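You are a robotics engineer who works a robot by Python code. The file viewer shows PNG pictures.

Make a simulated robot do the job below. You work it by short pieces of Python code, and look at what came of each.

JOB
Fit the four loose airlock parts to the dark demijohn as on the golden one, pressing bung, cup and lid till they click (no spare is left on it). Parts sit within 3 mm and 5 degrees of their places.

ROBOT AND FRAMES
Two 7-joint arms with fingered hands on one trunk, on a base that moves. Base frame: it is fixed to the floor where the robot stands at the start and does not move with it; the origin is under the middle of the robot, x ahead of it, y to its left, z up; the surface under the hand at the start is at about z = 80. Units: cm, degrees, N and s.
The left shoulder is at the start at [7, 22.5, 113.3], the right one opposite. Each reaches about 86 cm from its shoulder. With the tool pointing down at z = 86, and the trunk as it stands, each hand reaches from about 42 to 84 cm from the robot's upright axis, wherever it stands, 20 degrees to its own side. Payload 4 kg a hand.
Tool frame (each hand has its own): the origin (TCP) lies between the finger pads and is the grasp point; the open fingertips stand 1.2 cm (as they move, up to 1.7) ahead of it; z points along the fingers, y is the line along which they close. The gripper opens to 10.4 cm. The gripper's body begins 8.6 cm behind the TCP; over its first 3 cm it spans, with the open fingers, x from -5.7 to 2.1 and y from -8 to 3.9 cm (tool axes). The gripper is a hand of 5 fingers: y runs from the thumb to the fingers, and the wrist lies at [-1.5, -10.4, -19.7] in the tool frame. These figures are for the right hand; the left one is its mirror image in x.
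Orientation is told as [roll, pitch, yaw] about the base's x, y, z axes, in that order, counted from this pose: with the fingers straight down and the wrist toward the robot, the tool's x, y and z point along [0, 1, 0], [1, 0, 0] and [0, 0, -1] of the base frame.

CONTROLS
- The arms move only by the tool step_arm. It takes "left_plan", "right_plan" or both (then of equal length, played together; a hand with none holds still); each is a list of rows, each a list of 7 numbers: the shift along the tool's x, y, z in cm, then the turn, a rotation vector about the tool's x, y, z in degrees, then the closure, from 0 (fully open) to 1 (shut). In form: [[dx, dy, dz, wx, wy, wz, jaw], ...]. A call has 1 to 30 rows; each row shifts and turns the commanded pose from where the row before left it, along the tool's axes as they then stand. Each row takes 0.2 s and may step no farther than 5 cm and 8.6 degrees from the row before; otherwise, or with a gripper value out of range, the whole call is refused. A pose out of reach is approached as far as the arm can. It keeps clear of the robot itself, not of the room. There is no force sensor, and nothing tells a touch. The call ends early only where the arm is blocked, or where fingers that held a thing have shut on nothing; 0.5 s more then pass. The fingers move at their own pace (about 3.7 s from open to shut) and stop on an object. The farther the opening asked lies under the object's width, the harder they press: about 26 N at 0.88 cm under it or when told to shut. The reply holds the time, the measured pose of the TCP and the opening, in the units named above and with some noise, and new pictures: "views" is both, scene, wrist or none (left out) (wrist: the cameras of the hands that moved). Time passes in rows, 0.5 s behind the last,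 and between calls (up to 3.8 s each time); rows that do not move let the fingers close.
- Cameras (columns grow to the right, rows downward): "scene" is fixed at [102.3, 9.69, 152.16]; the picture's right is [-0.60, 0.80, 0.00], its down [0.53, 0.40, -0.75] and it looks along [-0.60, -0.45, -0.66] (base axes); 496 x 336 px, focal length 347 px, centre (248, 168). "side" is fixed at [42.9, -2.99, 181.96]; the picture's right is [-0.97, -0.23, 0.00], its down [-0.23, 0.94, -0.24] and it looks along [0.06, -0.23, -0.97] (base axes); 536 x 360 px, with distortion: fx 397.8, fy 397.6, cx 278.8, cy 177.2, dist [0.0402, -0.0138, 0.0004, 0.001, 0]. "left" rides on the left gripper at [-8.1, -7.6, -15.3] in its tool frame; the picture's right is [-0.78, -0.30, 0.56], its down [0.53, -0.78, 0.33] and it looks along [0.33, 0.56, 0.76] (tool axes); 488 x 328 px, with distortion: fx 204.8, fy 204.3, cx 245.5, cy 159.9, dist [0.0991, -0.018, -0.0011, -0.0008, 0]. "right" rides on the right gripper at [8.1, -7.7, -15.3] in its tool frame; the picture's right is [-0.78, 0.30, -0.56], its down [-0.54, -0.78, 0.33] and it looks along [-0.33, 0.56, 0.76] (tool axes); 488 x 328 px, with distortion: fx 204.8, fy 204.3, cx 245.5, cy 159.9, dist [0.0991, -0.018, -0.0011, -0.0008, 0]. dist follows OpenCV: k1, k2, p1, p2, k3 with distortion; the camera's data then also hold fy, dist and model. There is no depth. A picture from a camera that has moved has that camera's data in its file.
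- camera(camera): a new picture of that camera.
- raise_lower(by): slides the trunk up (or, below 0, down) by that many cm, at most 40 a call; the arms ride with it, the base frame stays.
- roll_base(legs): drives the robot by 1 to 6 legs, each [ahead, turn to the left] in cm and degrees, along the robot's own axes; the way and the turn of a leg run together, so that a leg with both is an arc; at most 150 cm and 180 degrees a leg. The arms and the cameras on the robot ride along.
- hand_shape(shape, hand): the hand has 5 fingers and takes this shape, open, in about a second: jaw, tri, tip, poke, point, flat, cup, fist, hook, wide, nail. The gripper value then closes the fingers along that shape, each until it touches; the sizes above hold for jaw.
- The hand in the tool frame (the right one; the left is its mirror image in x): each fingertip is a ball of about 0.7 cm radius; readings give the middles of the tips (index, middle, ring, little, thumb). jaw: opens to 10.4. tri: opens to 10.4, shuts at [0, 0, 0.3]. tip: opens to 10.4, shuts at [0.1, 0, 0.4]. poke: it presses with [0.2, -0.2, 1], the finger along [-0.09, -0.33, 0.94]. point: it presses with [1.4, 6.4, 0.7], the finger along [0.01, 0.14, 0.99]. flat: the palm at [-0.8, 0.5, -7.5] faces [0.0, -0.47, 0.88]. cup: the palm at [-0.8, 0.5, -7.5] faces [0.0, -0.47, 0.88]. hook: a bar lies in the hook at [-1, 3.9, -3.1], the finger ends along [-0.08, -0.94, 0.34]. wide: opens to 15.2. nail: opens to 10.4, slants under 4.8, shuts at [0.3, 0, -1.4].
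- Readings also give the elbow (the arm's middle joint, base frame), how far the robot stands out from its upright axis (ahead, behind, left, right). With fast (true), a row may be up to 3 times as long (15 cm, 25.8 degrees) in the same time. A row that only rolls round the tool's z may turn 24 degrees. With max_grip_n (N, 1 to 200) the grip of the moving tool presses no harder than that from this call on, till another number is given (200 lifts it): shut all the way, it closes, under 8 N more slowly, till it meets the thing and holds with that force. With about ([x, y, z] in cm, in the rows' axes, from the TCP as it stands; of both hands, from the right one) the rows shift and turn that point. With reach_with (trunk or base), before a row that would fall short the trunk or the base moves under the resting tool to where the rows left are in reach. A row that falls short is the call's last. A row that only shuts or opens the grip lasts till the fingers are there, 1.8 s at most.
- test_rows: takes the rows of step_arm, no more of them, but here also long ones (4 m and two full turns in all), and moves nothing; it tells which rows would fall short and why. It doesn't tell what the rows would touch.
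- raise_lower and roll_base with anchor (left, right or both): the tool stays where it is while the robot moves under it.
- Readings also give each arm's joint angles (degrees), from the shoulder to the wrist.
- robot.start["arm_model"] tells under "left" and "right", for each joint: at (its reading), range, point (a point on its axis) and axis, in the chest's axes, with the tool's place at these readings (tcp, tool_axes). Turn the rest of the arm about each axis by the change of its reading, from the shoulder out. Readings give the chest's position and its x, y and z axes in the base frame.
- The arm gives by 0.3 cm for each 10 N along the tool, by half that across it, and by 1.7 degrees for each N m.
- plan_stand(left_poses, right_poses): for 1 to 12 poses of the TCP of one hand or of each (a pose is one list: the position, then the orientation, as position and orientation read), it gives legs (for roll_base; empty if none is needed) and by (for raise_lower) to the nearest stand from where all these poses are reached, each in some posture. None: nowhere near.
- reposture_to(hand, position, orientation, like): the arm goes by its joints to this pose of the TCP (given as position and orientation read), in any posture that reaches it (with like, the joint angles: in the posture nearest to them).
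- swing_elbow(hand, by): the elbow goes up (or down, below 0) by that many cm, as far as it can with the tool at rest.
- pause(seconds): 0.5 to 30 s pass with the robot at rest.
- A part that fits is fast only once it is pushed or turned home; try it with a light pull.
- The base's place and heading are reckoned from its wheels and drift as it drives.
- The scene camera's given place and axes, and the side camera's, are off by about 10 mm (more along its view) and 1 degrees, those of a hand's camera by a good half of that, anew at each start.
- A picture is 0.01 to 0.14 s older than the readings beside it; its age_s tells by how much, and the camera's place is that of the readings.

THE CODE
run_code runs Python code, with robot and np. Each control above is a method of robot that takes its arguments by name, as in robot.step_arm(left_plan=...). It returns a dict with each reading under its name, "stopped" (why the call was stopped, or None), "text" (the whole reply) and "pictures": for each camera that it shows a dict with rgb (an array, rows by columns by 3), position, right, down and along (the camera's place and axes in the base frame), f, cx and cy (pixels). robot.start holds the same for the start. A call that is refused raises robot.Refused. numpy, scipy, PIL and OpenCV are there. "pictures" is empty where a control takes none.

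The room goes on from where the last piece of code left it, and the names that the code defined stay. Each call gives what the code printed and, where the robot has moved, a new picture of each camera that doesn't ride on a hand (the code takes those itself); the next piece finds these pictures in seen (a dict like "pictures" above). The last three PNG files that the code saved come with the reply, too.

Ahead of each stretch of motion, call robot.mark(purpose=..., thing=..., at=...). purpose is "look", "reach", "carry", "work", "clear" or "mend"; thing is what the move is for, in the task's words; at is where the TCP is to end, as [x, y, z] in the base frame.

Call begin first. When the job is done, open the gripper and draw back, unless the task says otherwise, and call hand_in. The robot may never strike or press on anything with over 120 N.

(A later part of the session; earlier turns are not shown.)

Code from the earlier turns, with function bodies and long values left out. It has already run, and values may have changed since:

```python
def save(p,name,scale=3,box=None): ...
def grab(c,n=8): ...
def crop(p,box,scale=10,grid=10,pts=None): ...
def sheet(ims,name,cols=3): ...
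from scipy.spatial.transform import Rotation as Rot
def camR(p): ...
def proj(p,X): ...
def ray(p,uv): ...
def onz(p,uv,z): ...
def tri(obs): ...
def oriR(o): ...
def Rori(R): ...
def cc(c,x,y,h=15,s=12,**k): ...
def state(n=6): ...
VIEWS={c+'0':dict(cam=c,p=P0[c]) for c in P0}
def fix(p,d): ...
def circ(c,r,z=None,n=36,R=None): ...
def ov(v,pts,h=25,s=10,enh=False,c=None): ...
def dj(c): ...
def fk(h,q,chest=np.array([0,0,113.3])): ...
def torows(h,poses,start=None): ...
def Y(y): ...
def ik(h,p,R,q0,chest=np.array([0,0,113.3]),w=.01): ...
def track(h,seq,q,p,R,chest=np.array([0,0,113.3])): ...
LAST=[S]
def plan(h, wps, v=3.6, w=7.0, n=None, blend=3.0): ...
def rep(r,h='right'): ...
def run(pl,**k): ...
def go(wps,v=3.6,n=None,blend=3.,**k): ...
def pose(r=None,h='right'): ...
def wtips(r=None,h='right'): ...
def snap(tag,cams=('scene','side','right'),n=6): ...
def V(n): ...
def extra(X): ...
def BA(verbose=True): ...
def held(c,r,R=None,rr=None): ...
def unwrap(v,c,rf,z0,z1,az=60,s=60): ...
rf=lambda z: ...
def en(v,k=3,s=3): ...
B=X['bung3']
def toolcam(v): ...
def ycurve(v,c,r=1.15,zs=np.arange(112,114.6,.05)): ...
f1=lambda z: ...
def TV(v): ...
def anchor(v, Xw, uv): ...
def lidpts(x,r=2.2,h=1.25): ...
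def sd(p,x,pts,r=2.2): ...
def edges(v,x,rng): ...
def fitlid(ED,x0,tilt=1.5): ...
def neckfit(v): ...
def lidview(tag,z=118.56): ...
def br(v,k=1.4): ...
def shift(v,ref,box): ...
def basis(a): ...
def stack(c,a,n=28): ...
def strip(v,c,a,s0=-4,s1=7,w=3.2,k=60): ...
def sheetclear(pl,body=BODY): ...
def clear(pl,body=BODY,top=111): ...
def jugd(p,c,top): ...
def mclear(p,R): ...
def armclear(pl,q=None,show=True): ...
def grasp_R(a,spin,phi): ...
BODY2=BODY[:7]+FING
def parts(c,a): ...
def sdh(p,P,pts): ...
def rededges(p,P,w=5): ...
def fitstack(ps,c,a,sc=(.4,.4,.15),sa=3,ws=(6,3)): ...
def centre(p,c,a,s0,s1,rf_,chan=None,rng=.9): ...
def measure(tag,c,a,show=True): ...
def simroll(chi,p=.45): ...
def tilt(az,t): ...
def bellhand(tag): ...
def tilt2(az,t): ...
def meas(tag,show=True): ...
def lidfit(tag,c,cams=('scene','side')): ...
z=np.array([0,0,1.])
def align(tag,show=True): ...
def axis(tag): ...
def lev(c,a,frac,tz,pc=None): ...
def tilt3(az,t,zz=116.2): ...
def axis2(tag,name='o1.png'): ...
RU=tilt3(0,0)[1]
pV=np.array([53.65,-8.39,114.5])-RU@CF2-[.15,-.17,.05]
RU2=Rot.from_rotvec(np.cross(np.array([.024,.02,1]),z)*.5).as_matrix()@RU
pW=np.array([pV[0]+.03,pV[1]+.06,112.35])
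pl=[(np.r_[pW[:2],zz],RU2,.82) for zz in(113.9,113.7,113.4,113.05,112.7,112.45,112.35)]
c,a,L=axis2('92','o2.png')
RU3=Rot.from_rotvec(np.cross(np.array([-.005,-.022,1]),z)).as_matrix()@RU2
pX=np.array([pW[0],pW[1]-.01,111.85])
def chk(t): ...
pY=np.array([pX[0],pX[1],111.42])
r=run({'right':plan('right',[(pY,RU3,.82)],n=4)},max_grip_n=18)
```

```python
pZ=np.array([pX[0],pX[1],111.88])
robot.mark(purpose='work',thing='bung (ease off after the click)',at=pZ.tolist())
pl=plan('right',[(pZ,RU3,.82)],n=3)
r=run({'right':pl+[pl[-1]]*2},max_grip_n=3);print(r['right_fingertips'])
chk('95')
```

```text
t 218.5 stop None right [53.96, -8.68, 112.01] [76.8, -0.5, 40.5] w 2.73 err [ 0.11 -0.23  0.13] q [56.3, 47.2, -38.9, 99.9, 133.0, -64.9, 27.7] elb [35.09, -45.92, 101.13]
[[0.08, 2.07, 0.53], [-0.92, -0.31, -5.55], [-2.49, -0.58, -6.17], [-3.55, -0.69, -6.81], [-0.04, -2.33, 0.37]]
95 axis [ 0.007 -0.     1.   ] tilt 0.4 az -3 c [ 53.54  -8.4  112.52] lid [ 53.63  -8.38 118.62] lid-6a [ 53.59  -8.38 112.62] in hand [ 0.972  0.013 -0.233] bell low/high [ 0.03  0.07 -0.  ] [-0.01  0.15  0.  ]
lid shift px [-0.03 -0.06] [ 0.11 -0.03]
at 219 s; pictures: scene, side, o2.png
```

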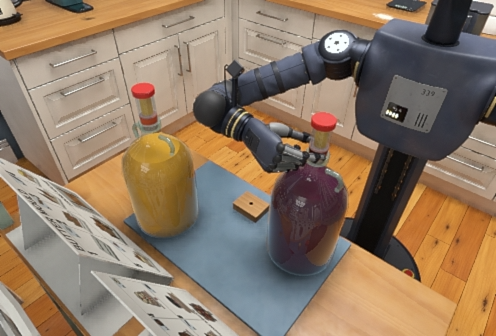

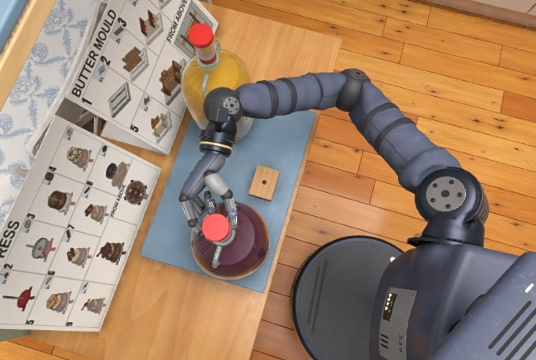

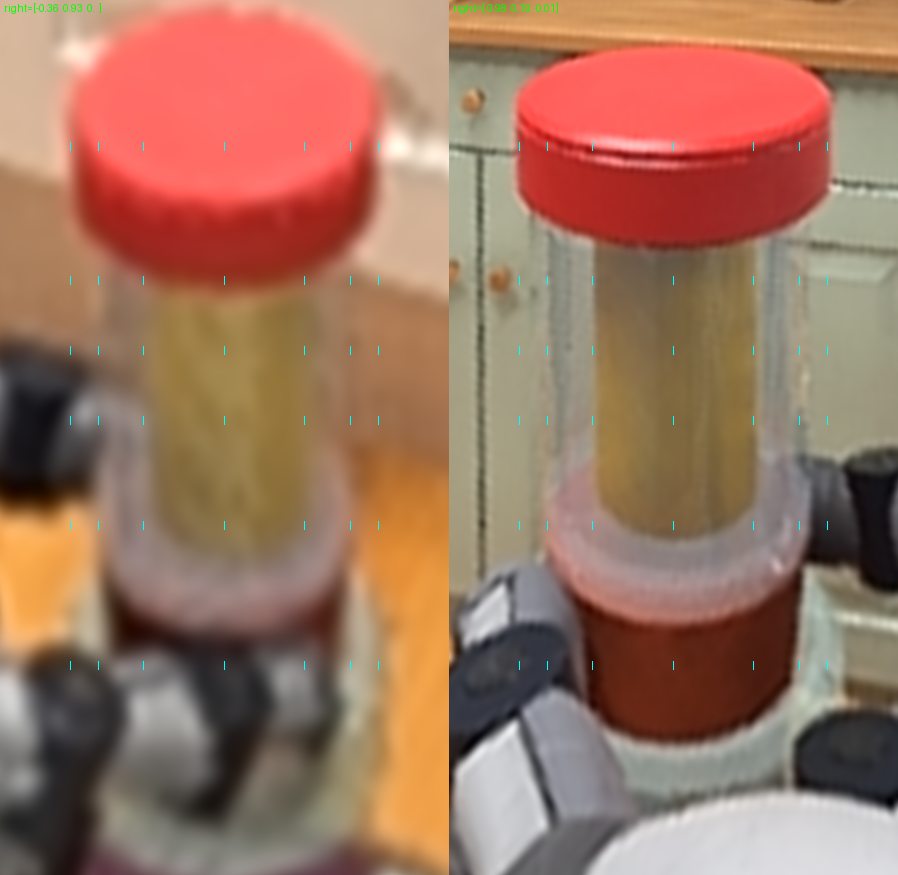

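```python
for r_ in LAST:
    if r_.get('right_shape')=='tip' and r_['right_width']>3.2: print(r_['time'],r_['right_width'],r_['right_fingertips'])
pP=np.array([pX[0],pX[1],112.33])
robot.mark(purpose='work',thing='bung (light pull to check)',at=pP.tolist())
r=run({'right':plan('right',[(pP,RU3,.82)],n=4)});print(r['right_fingertips'])
chk('96');print([(t,shift('right'+t,'right95',(170,134,220,186))) for t in('92','93','94','96')])
```

```text
155.6 10.2 [[0.06, 5.72, 0.23], [-0.91, -0.33, -4.19], [-2.5, -0.72, -5.52], [-3.56, -0.8, -6.2], [0.03, -5.9, 0.17]]
159.6 5.5 [[-0.04, 3.45, 0.37], [-0.92, -0.45, -4.75], [-2.5, -0.72, -5.52], [-3.56, -0.8, -6.2], [-0.09, -3.55, 0.26]]
t 219.4 stop None right [53.96, -8.63, 112.16] [76.6, -0.3, 40.5] w 2.71 err [ 0.11 -0.18 -0.17] q [56.7, 47.2, -39.0, 99.8, 132.9, -65.1, 28.2] elb [35.52, -46.13, 101.9]
[[-0.11, 2.16, 0.51], [-0.92, -0.31, -5.55], [-2.49, -0.58, -6.17], [-3.62, -0.7, -6.77], [-0.13, -2.39, 0.24]]
96 axis [ 0.003 -0.013  1.   ] tilt 0.8 az -77 c [ 53.54  -8.34 112.67] lid [ 53.63  -8.4  118.61] lid-6a [ 53.61  -8.32 112.61] in hand [ 0.97  -0.001 -0.243] bell low/high [0.02 0.01 0.  ] [-0.01  0.04  0.  ]
lid shift px [-0.06 -0.07] [ 0.1  -0.08]
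[('92', array([0.92, 2.24])), ('93', array([-1.05, -1.2 ])), ('94', array([-1.47, -0.99])), ('96', array([2.09, 2.52]))]
at 219 s; pictures: scene, side, o2.png
```

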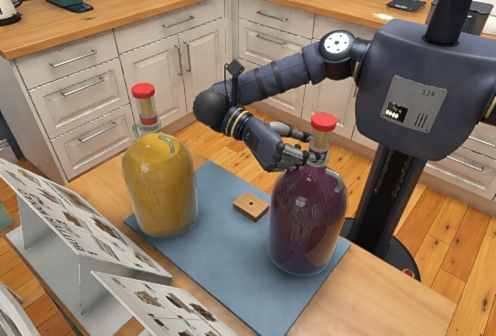

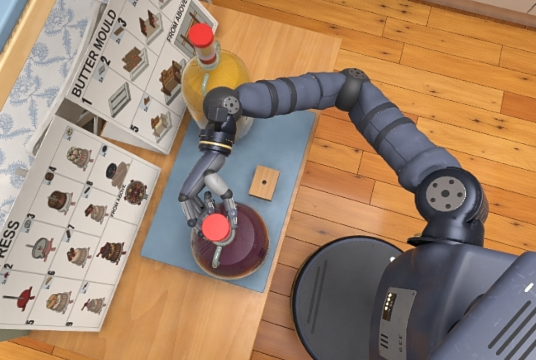

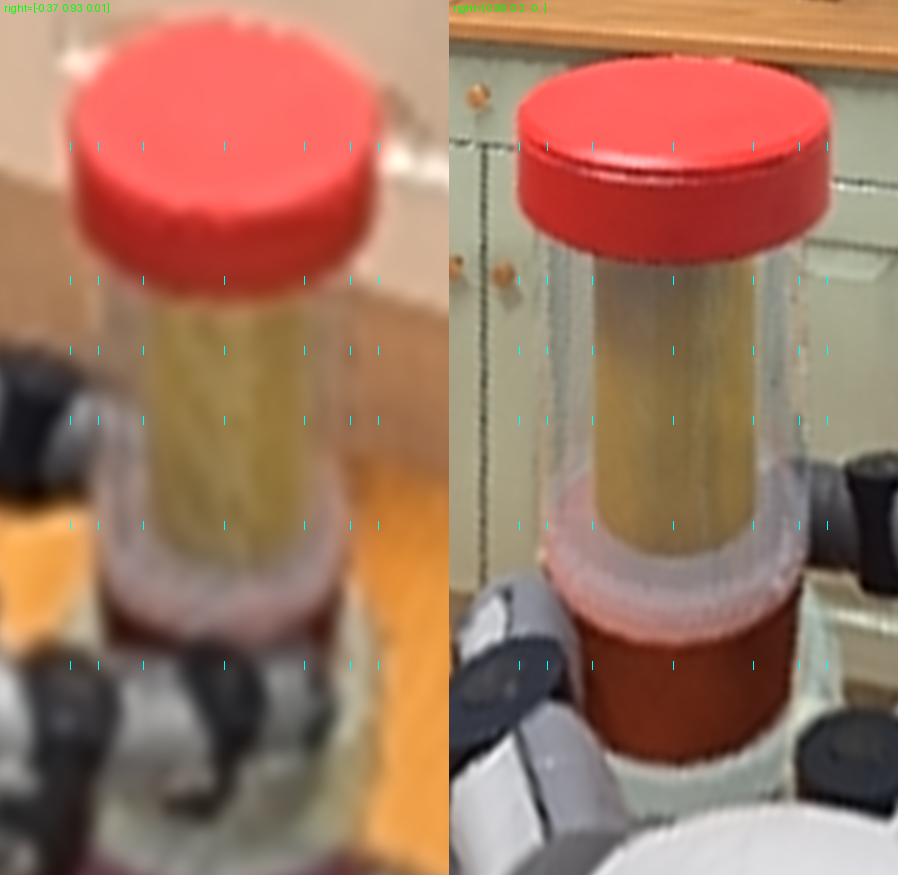

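```python
pO=np.array([pX[0],pX[1],112.2])
robot.mark(purpose='clear',thing='bung',at=pO.tolist())
r=run({'right':[(pO,RU3,.60)]*3});print(r['right_fingertips'])
chk('97')
bk=-RU3[:,2].copy();bk[2]=0;bk/=np.linalg.norm(bk)
wps=[(pO+bk*2.2+[0,0,.6],RU3,.42),(pO+bk*3.4+[0,0,4],RU3,.25),(pO+bk*3.6+[-.5,-.4,12],RU3,.1),(pO+[-1,-7,21],oriR([66,0,40]),0.)]
plO=plan('right',wps,v=1.6,blend=1.2);print(len(plO))
clear(plO,BODY2,118.6);armclear(plO)
for p,R,j in plO[:12]:print((p-pO).round(2),round(j,2))
print(robot.test_rows(right_plan=torows('right',plO))['text'][:300])
sheet([cc(V('right97'),250,190,64,5),cc(V('side97'),212,218,40,8)],'o3.png',2)
```

```text
t 220.5 stop None right [53.98, -8.63, 112.19] [76.8, -0.5, 40.4] w 4.05 err [ 0.13 -0.18 -0.01] q [56.6, 47.1, -38.9, 99.8, 132.9, -65.1, 28.1] elb [35.52, -46.13, 101.9]
[[0.01, 2.82, 0.36], [-0.89, -0.31, -5.18], [-2.5, -0.6, -5.91], [-3.63, -0.86, -6.52], [-0.14, -2.88, 0.35]]
97 axis [-0.002 -0.012  1.   ] tilt 0.7 az -102 c [ 53.56  -8.35 112.7 ] lid [ 53.61  -8.4  118.62] lid-6a [ 53.63  -8.33 112.62] in hand [ 0.972 -0.001 -0.235] bell low/high [-0.01  0.04  0.  ] [-0.01  0.04  0.  ]
lid shift px [-0.03 -0.1 ] [ 0.12 -0.06]
18
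dark [13.5, 14.9, 8.6, 4.2, 3.6, 4.1, 3.4, 2.8, 1.1, 2.0, 3.0, 2.2, 3.4, 3.2, 4.2, 5.2, 6.0]
gold [14.1, 4.3, 10.9, 15.7, 20.4, 20.1, 19.9, 24.6, 24.2, 23.2, 23.3, 22.6, 21.8, 21.2, 20.1, 18.0, 14.8]
forearm dark/gold [15.   4.4] q [ 92.  45. -38.  81. 134. -88.  43.] elb [ 39. -45. 116.] e 0.00
[ 0.3  -0.36  0.15] 0.56
[ 0.86 -1.02  0.52] 0.49
[ 1.49 -1.78  1.43] 0.39
[ 1.86 -2.24  2.72] 0.32
[ 2.07 -2.54  4.16] 0.26
[ 2.09 -2.71  5.64] 0.22
[ 2.03 -2.83  7.14] 0.19
[ 1.96 -2.93  8.64] 0.16
[ 1.89 -3.04 10.14] 0.14
[ 1.75 -3.24 11.6 ] 0.11
[ 1.47 -3.63 13.  ] 0.09
[ 1.08 -4.16 14.34] 0.07
every row is in reach
right fingertips at the last pose, as now bent (base frame): [[55.0, -13.6, 133.0], [56.2, -19.8, 134.5], [56.8, -20.9, 133.3], [57.2, -21.9, 132.6], [50.8, -17.4, 133.0]]
at 220 s; pictures: scene, side, o2.png, o3.png
```

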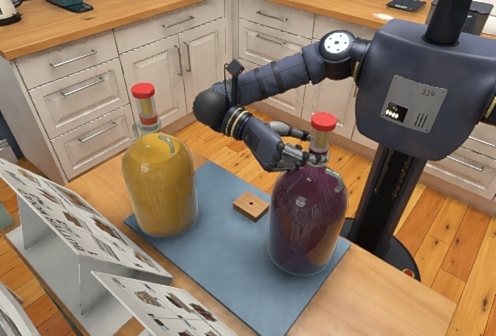

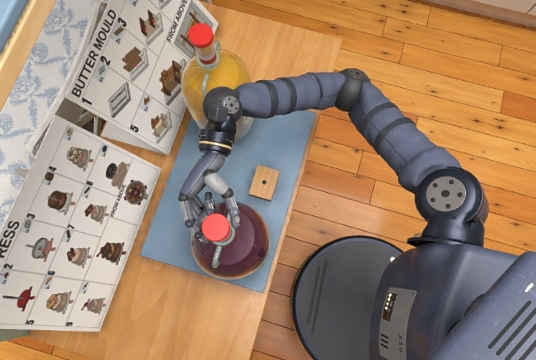

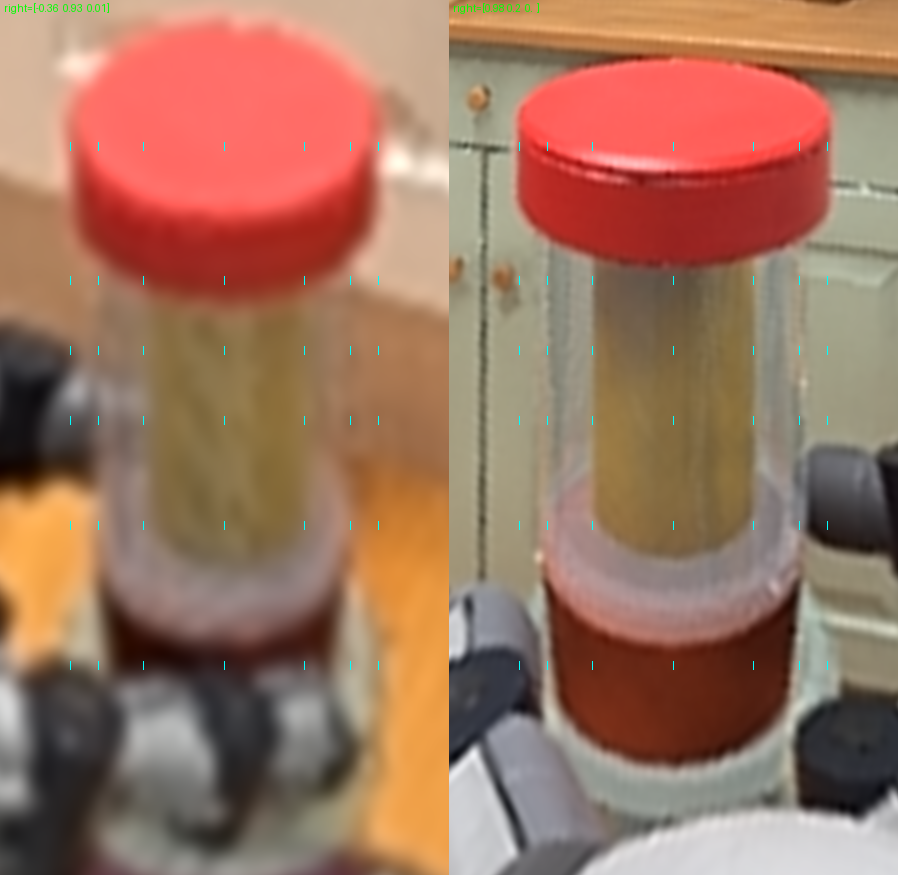

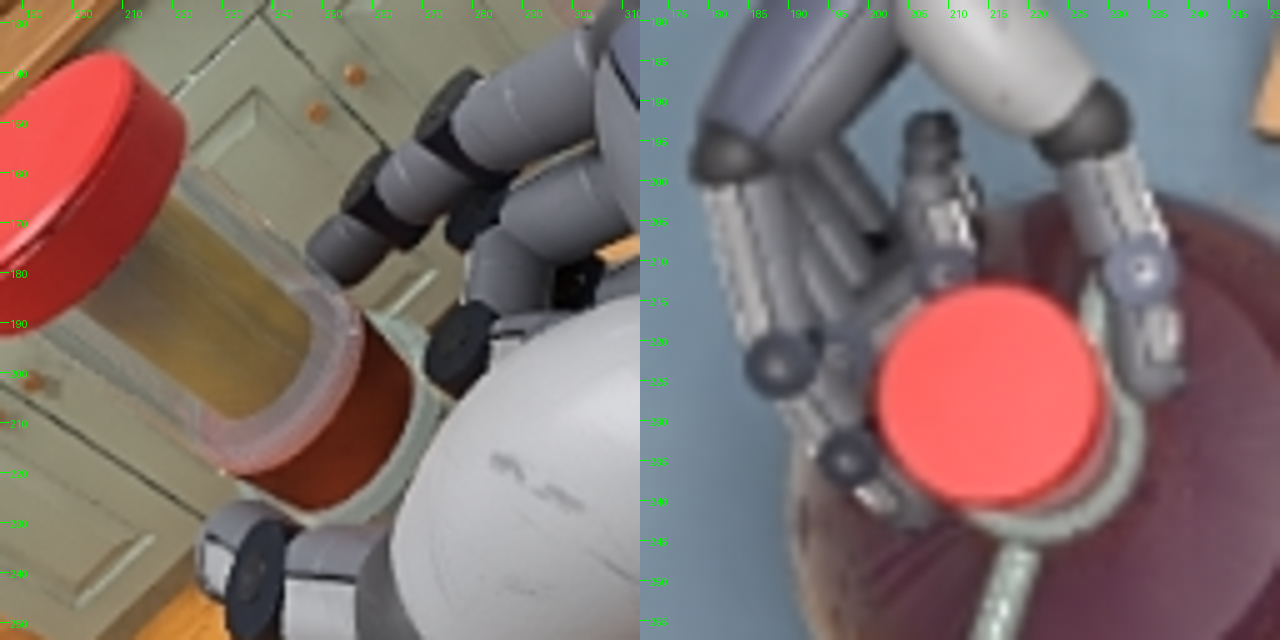

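```python
wps[-1]=(pO+[-1,-6,21],RU3,0.)
plO=plan('right',wps,v=1.6,blend=1.2)
clear(plO,BODY2,118.6);md,_=armclear(plO)
t_=robot.test_rows(right_plan=torows('right',plO))['text'];print(t_[:100])
if min(md)>3.5 and t_.startswith('every'):
    robot.mark(purpose='clear',thing='airlock on the dark demijohn',at=wps[-1][0].tolist())
    r=run({'right':plO},max_grip_n=26)
    snap('98',n=10)
    print('lid shift px',shift('scene98','scene78',(308,106,340,134)),shift('side98','side78',(200,210,230,244)),shift('scene98','scene97',(308,106,340,134)))
    print('lid',lidfit('98',B).round(2))
    GB=np.array([65.5,-41.66,112.58]);Lg=lidfit('98',GB);print('golden lid',Lg.round(2))
    cD=np.array([53.62,-8.37,112.6])
    sheet([strip(V('scene98'),cD,z,-6,8,3.2,60),strip(V('scene98'),np.r_[Lg[:2],112.6],z,-6,8,3.2,60)],'o1.png',2)
    print('bell',centre(V('scene98'),cD,z,.8,3.2,lambda s:1.15+0*s,(.3,.3,-1))[:2],'lid',centre(V('scene98'),cD,z,5,5.8,lambda s:2.2+0*s,(.6,-1,-.6))[:2])
    save(VIEWS['scene98']['p'],'o2.png',2.5);save(VIEWS['side98']['p'],'o3.png',2.5)
```

```text
dark [13.5, 14.9, 8.7, 4.2, 3.7, 4.2, 3.4, 2.8, 1.1, 2.0, 3.1, 2.2, 3.4, 3.2, 4.2, 5.2, 6.0]
gold [14.1, 4.3, 10.9, 15.7, 20.4, 20.1, 20.0, 24.6, 24.2, 23.2, 23.3, 22.5, 21.8, 21.2, 20.1, 18.0, 14.8]
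forearm dark/gold [15.   4.4] q [ 85.  46. -36.  85. 139. -79.  47.] elb [ 39. -45. 113.] e 0.00
every row is in reach
right fingertips at the last pose, as now bent (base frame): [[55.0, -12.6, 13
t 224.3 stop None right [53.09, -14.69, 133.22] [76.8, -0.5, 40.4] w 9.95 err [ 0.24 -0.24  0.02] q [85.3, 45.2, -36.0, 83.6, 138.9, -80.5, 46.1] elb [39.44, -45.35, 113.06]
lid shift px [-0.03 -0.12] [ 0.09 -0.09] [ 0.01 -0.03]
lid [ 53.65  -8.38 118.65]
golden lid [ 64.76 -42.73 117.89]
bell (np.float64(0.08000000000000085), np.float64(0.9400000000000001)) lid (np.float64(-0.01999999999999924), np.float64(1.0))
at 224 s; pictures: scene, side, o1.png, o2.png, o3.png
```

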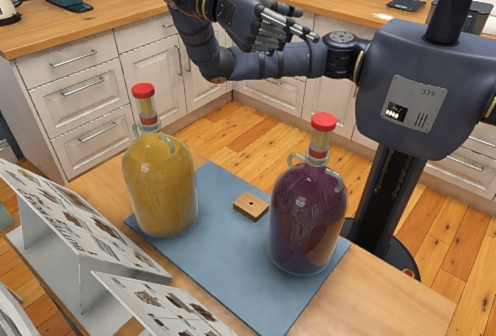

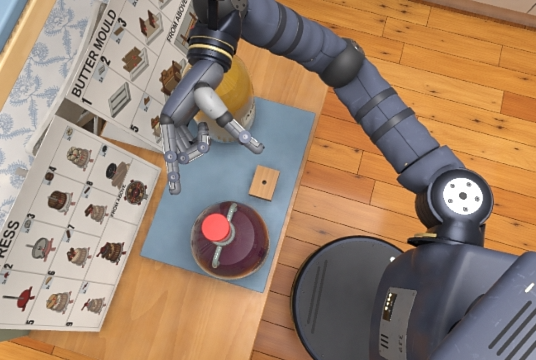

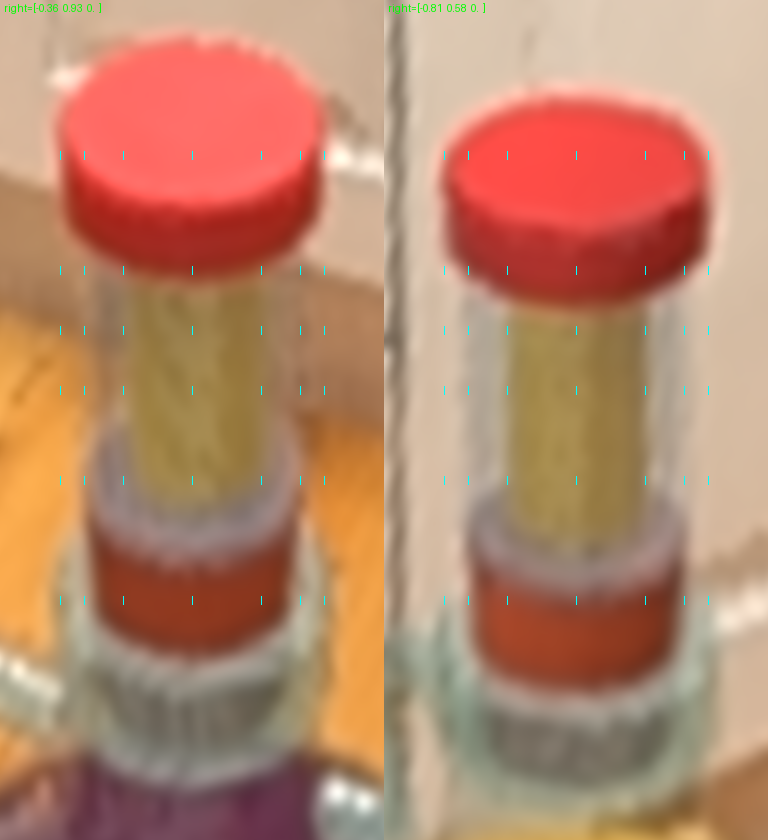

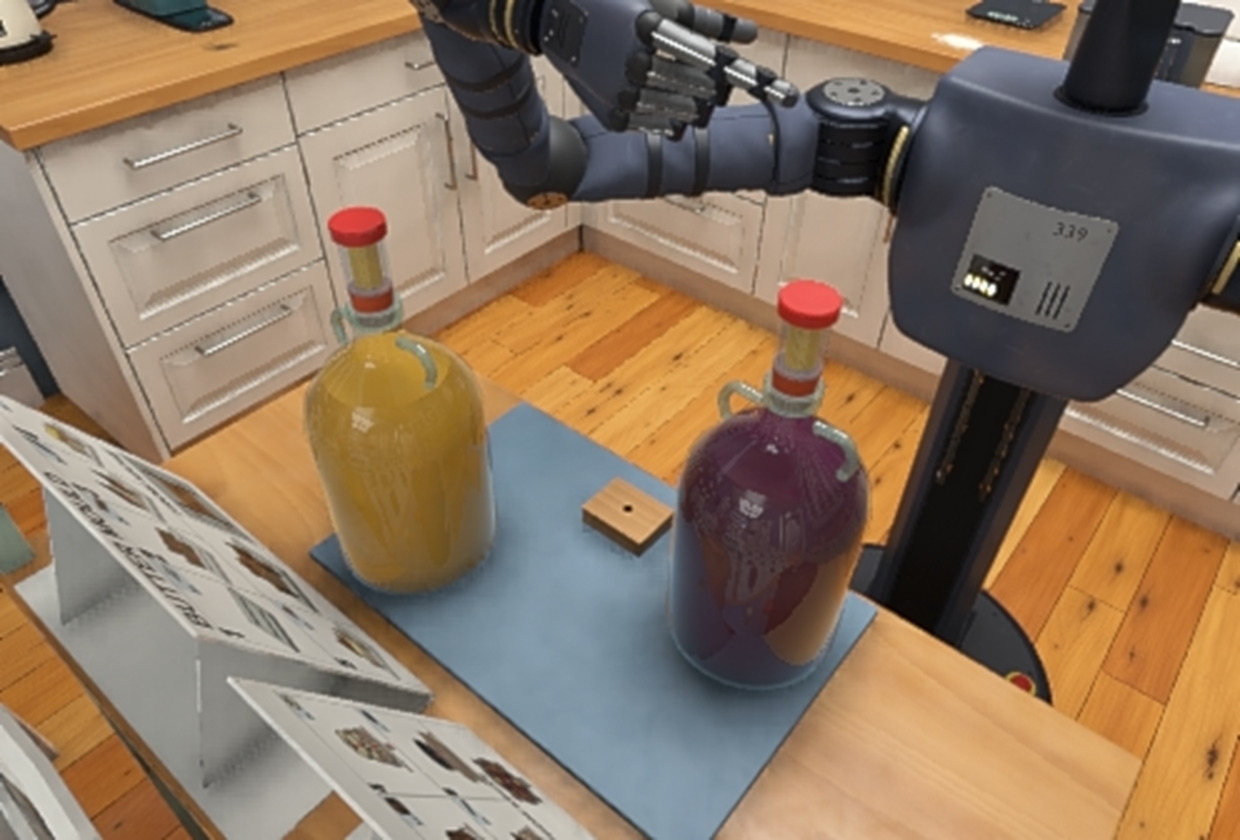

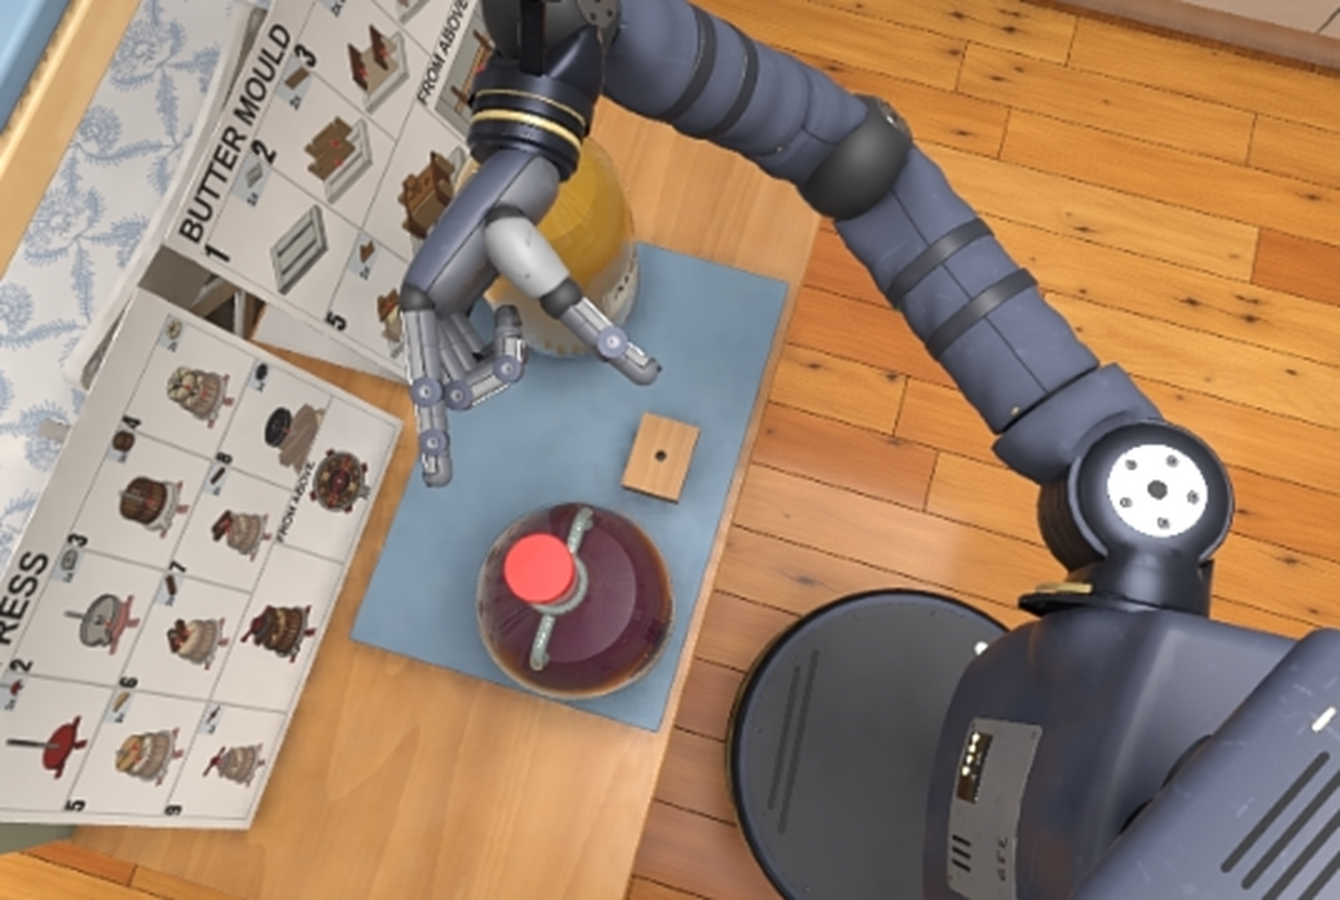

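```python
Lg=lidfit('97',GB);print('golden lid',Lg.round(2),'dark lid',lidfit('98',B).round(2))
print('golden shift since 56',shift('scene98','scene56',(128,78,165,135)))
print('dark jar shift since start',shift('scene98','scene0',(285,165,345,270)))
sheet([strip(V('scene98'),cD,z,-6,8,3.2,60),strip(V('scene98'),np.r_[Lg[:2],112.6],z,-6,8,3.2,60)],'o1.png',2)
save(VIEWS['scene0']['p'],'o2.png',2)
```

```text
golden lid [ 65.5  -41.7  118.57] dark lid [ 53.65  -8.38 118.65]
golden shift since 56 [ 0.01 -0.07]
dark jar shift since start [-0.15 -0.2 ]
at 224 s; pictures: o1.png, o2.png
```

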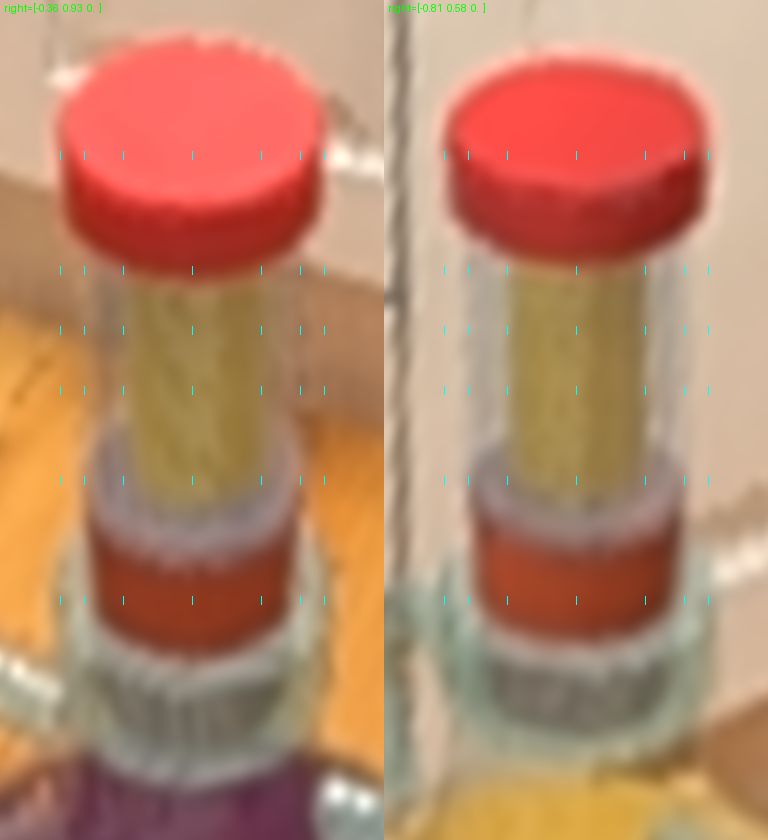

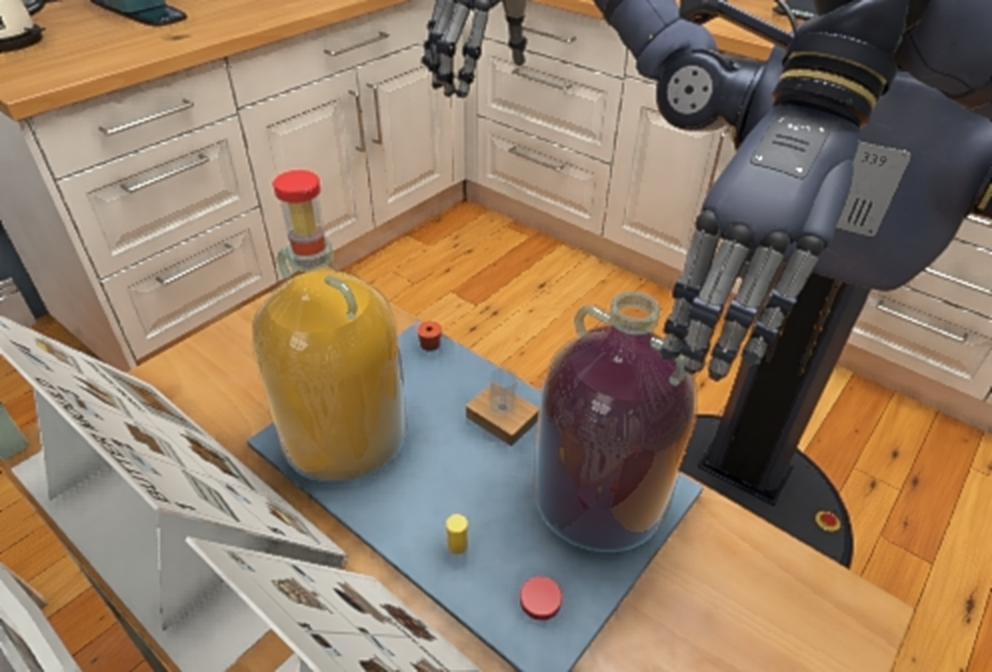

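Request:
hand_in()

```text
Handed in.
```

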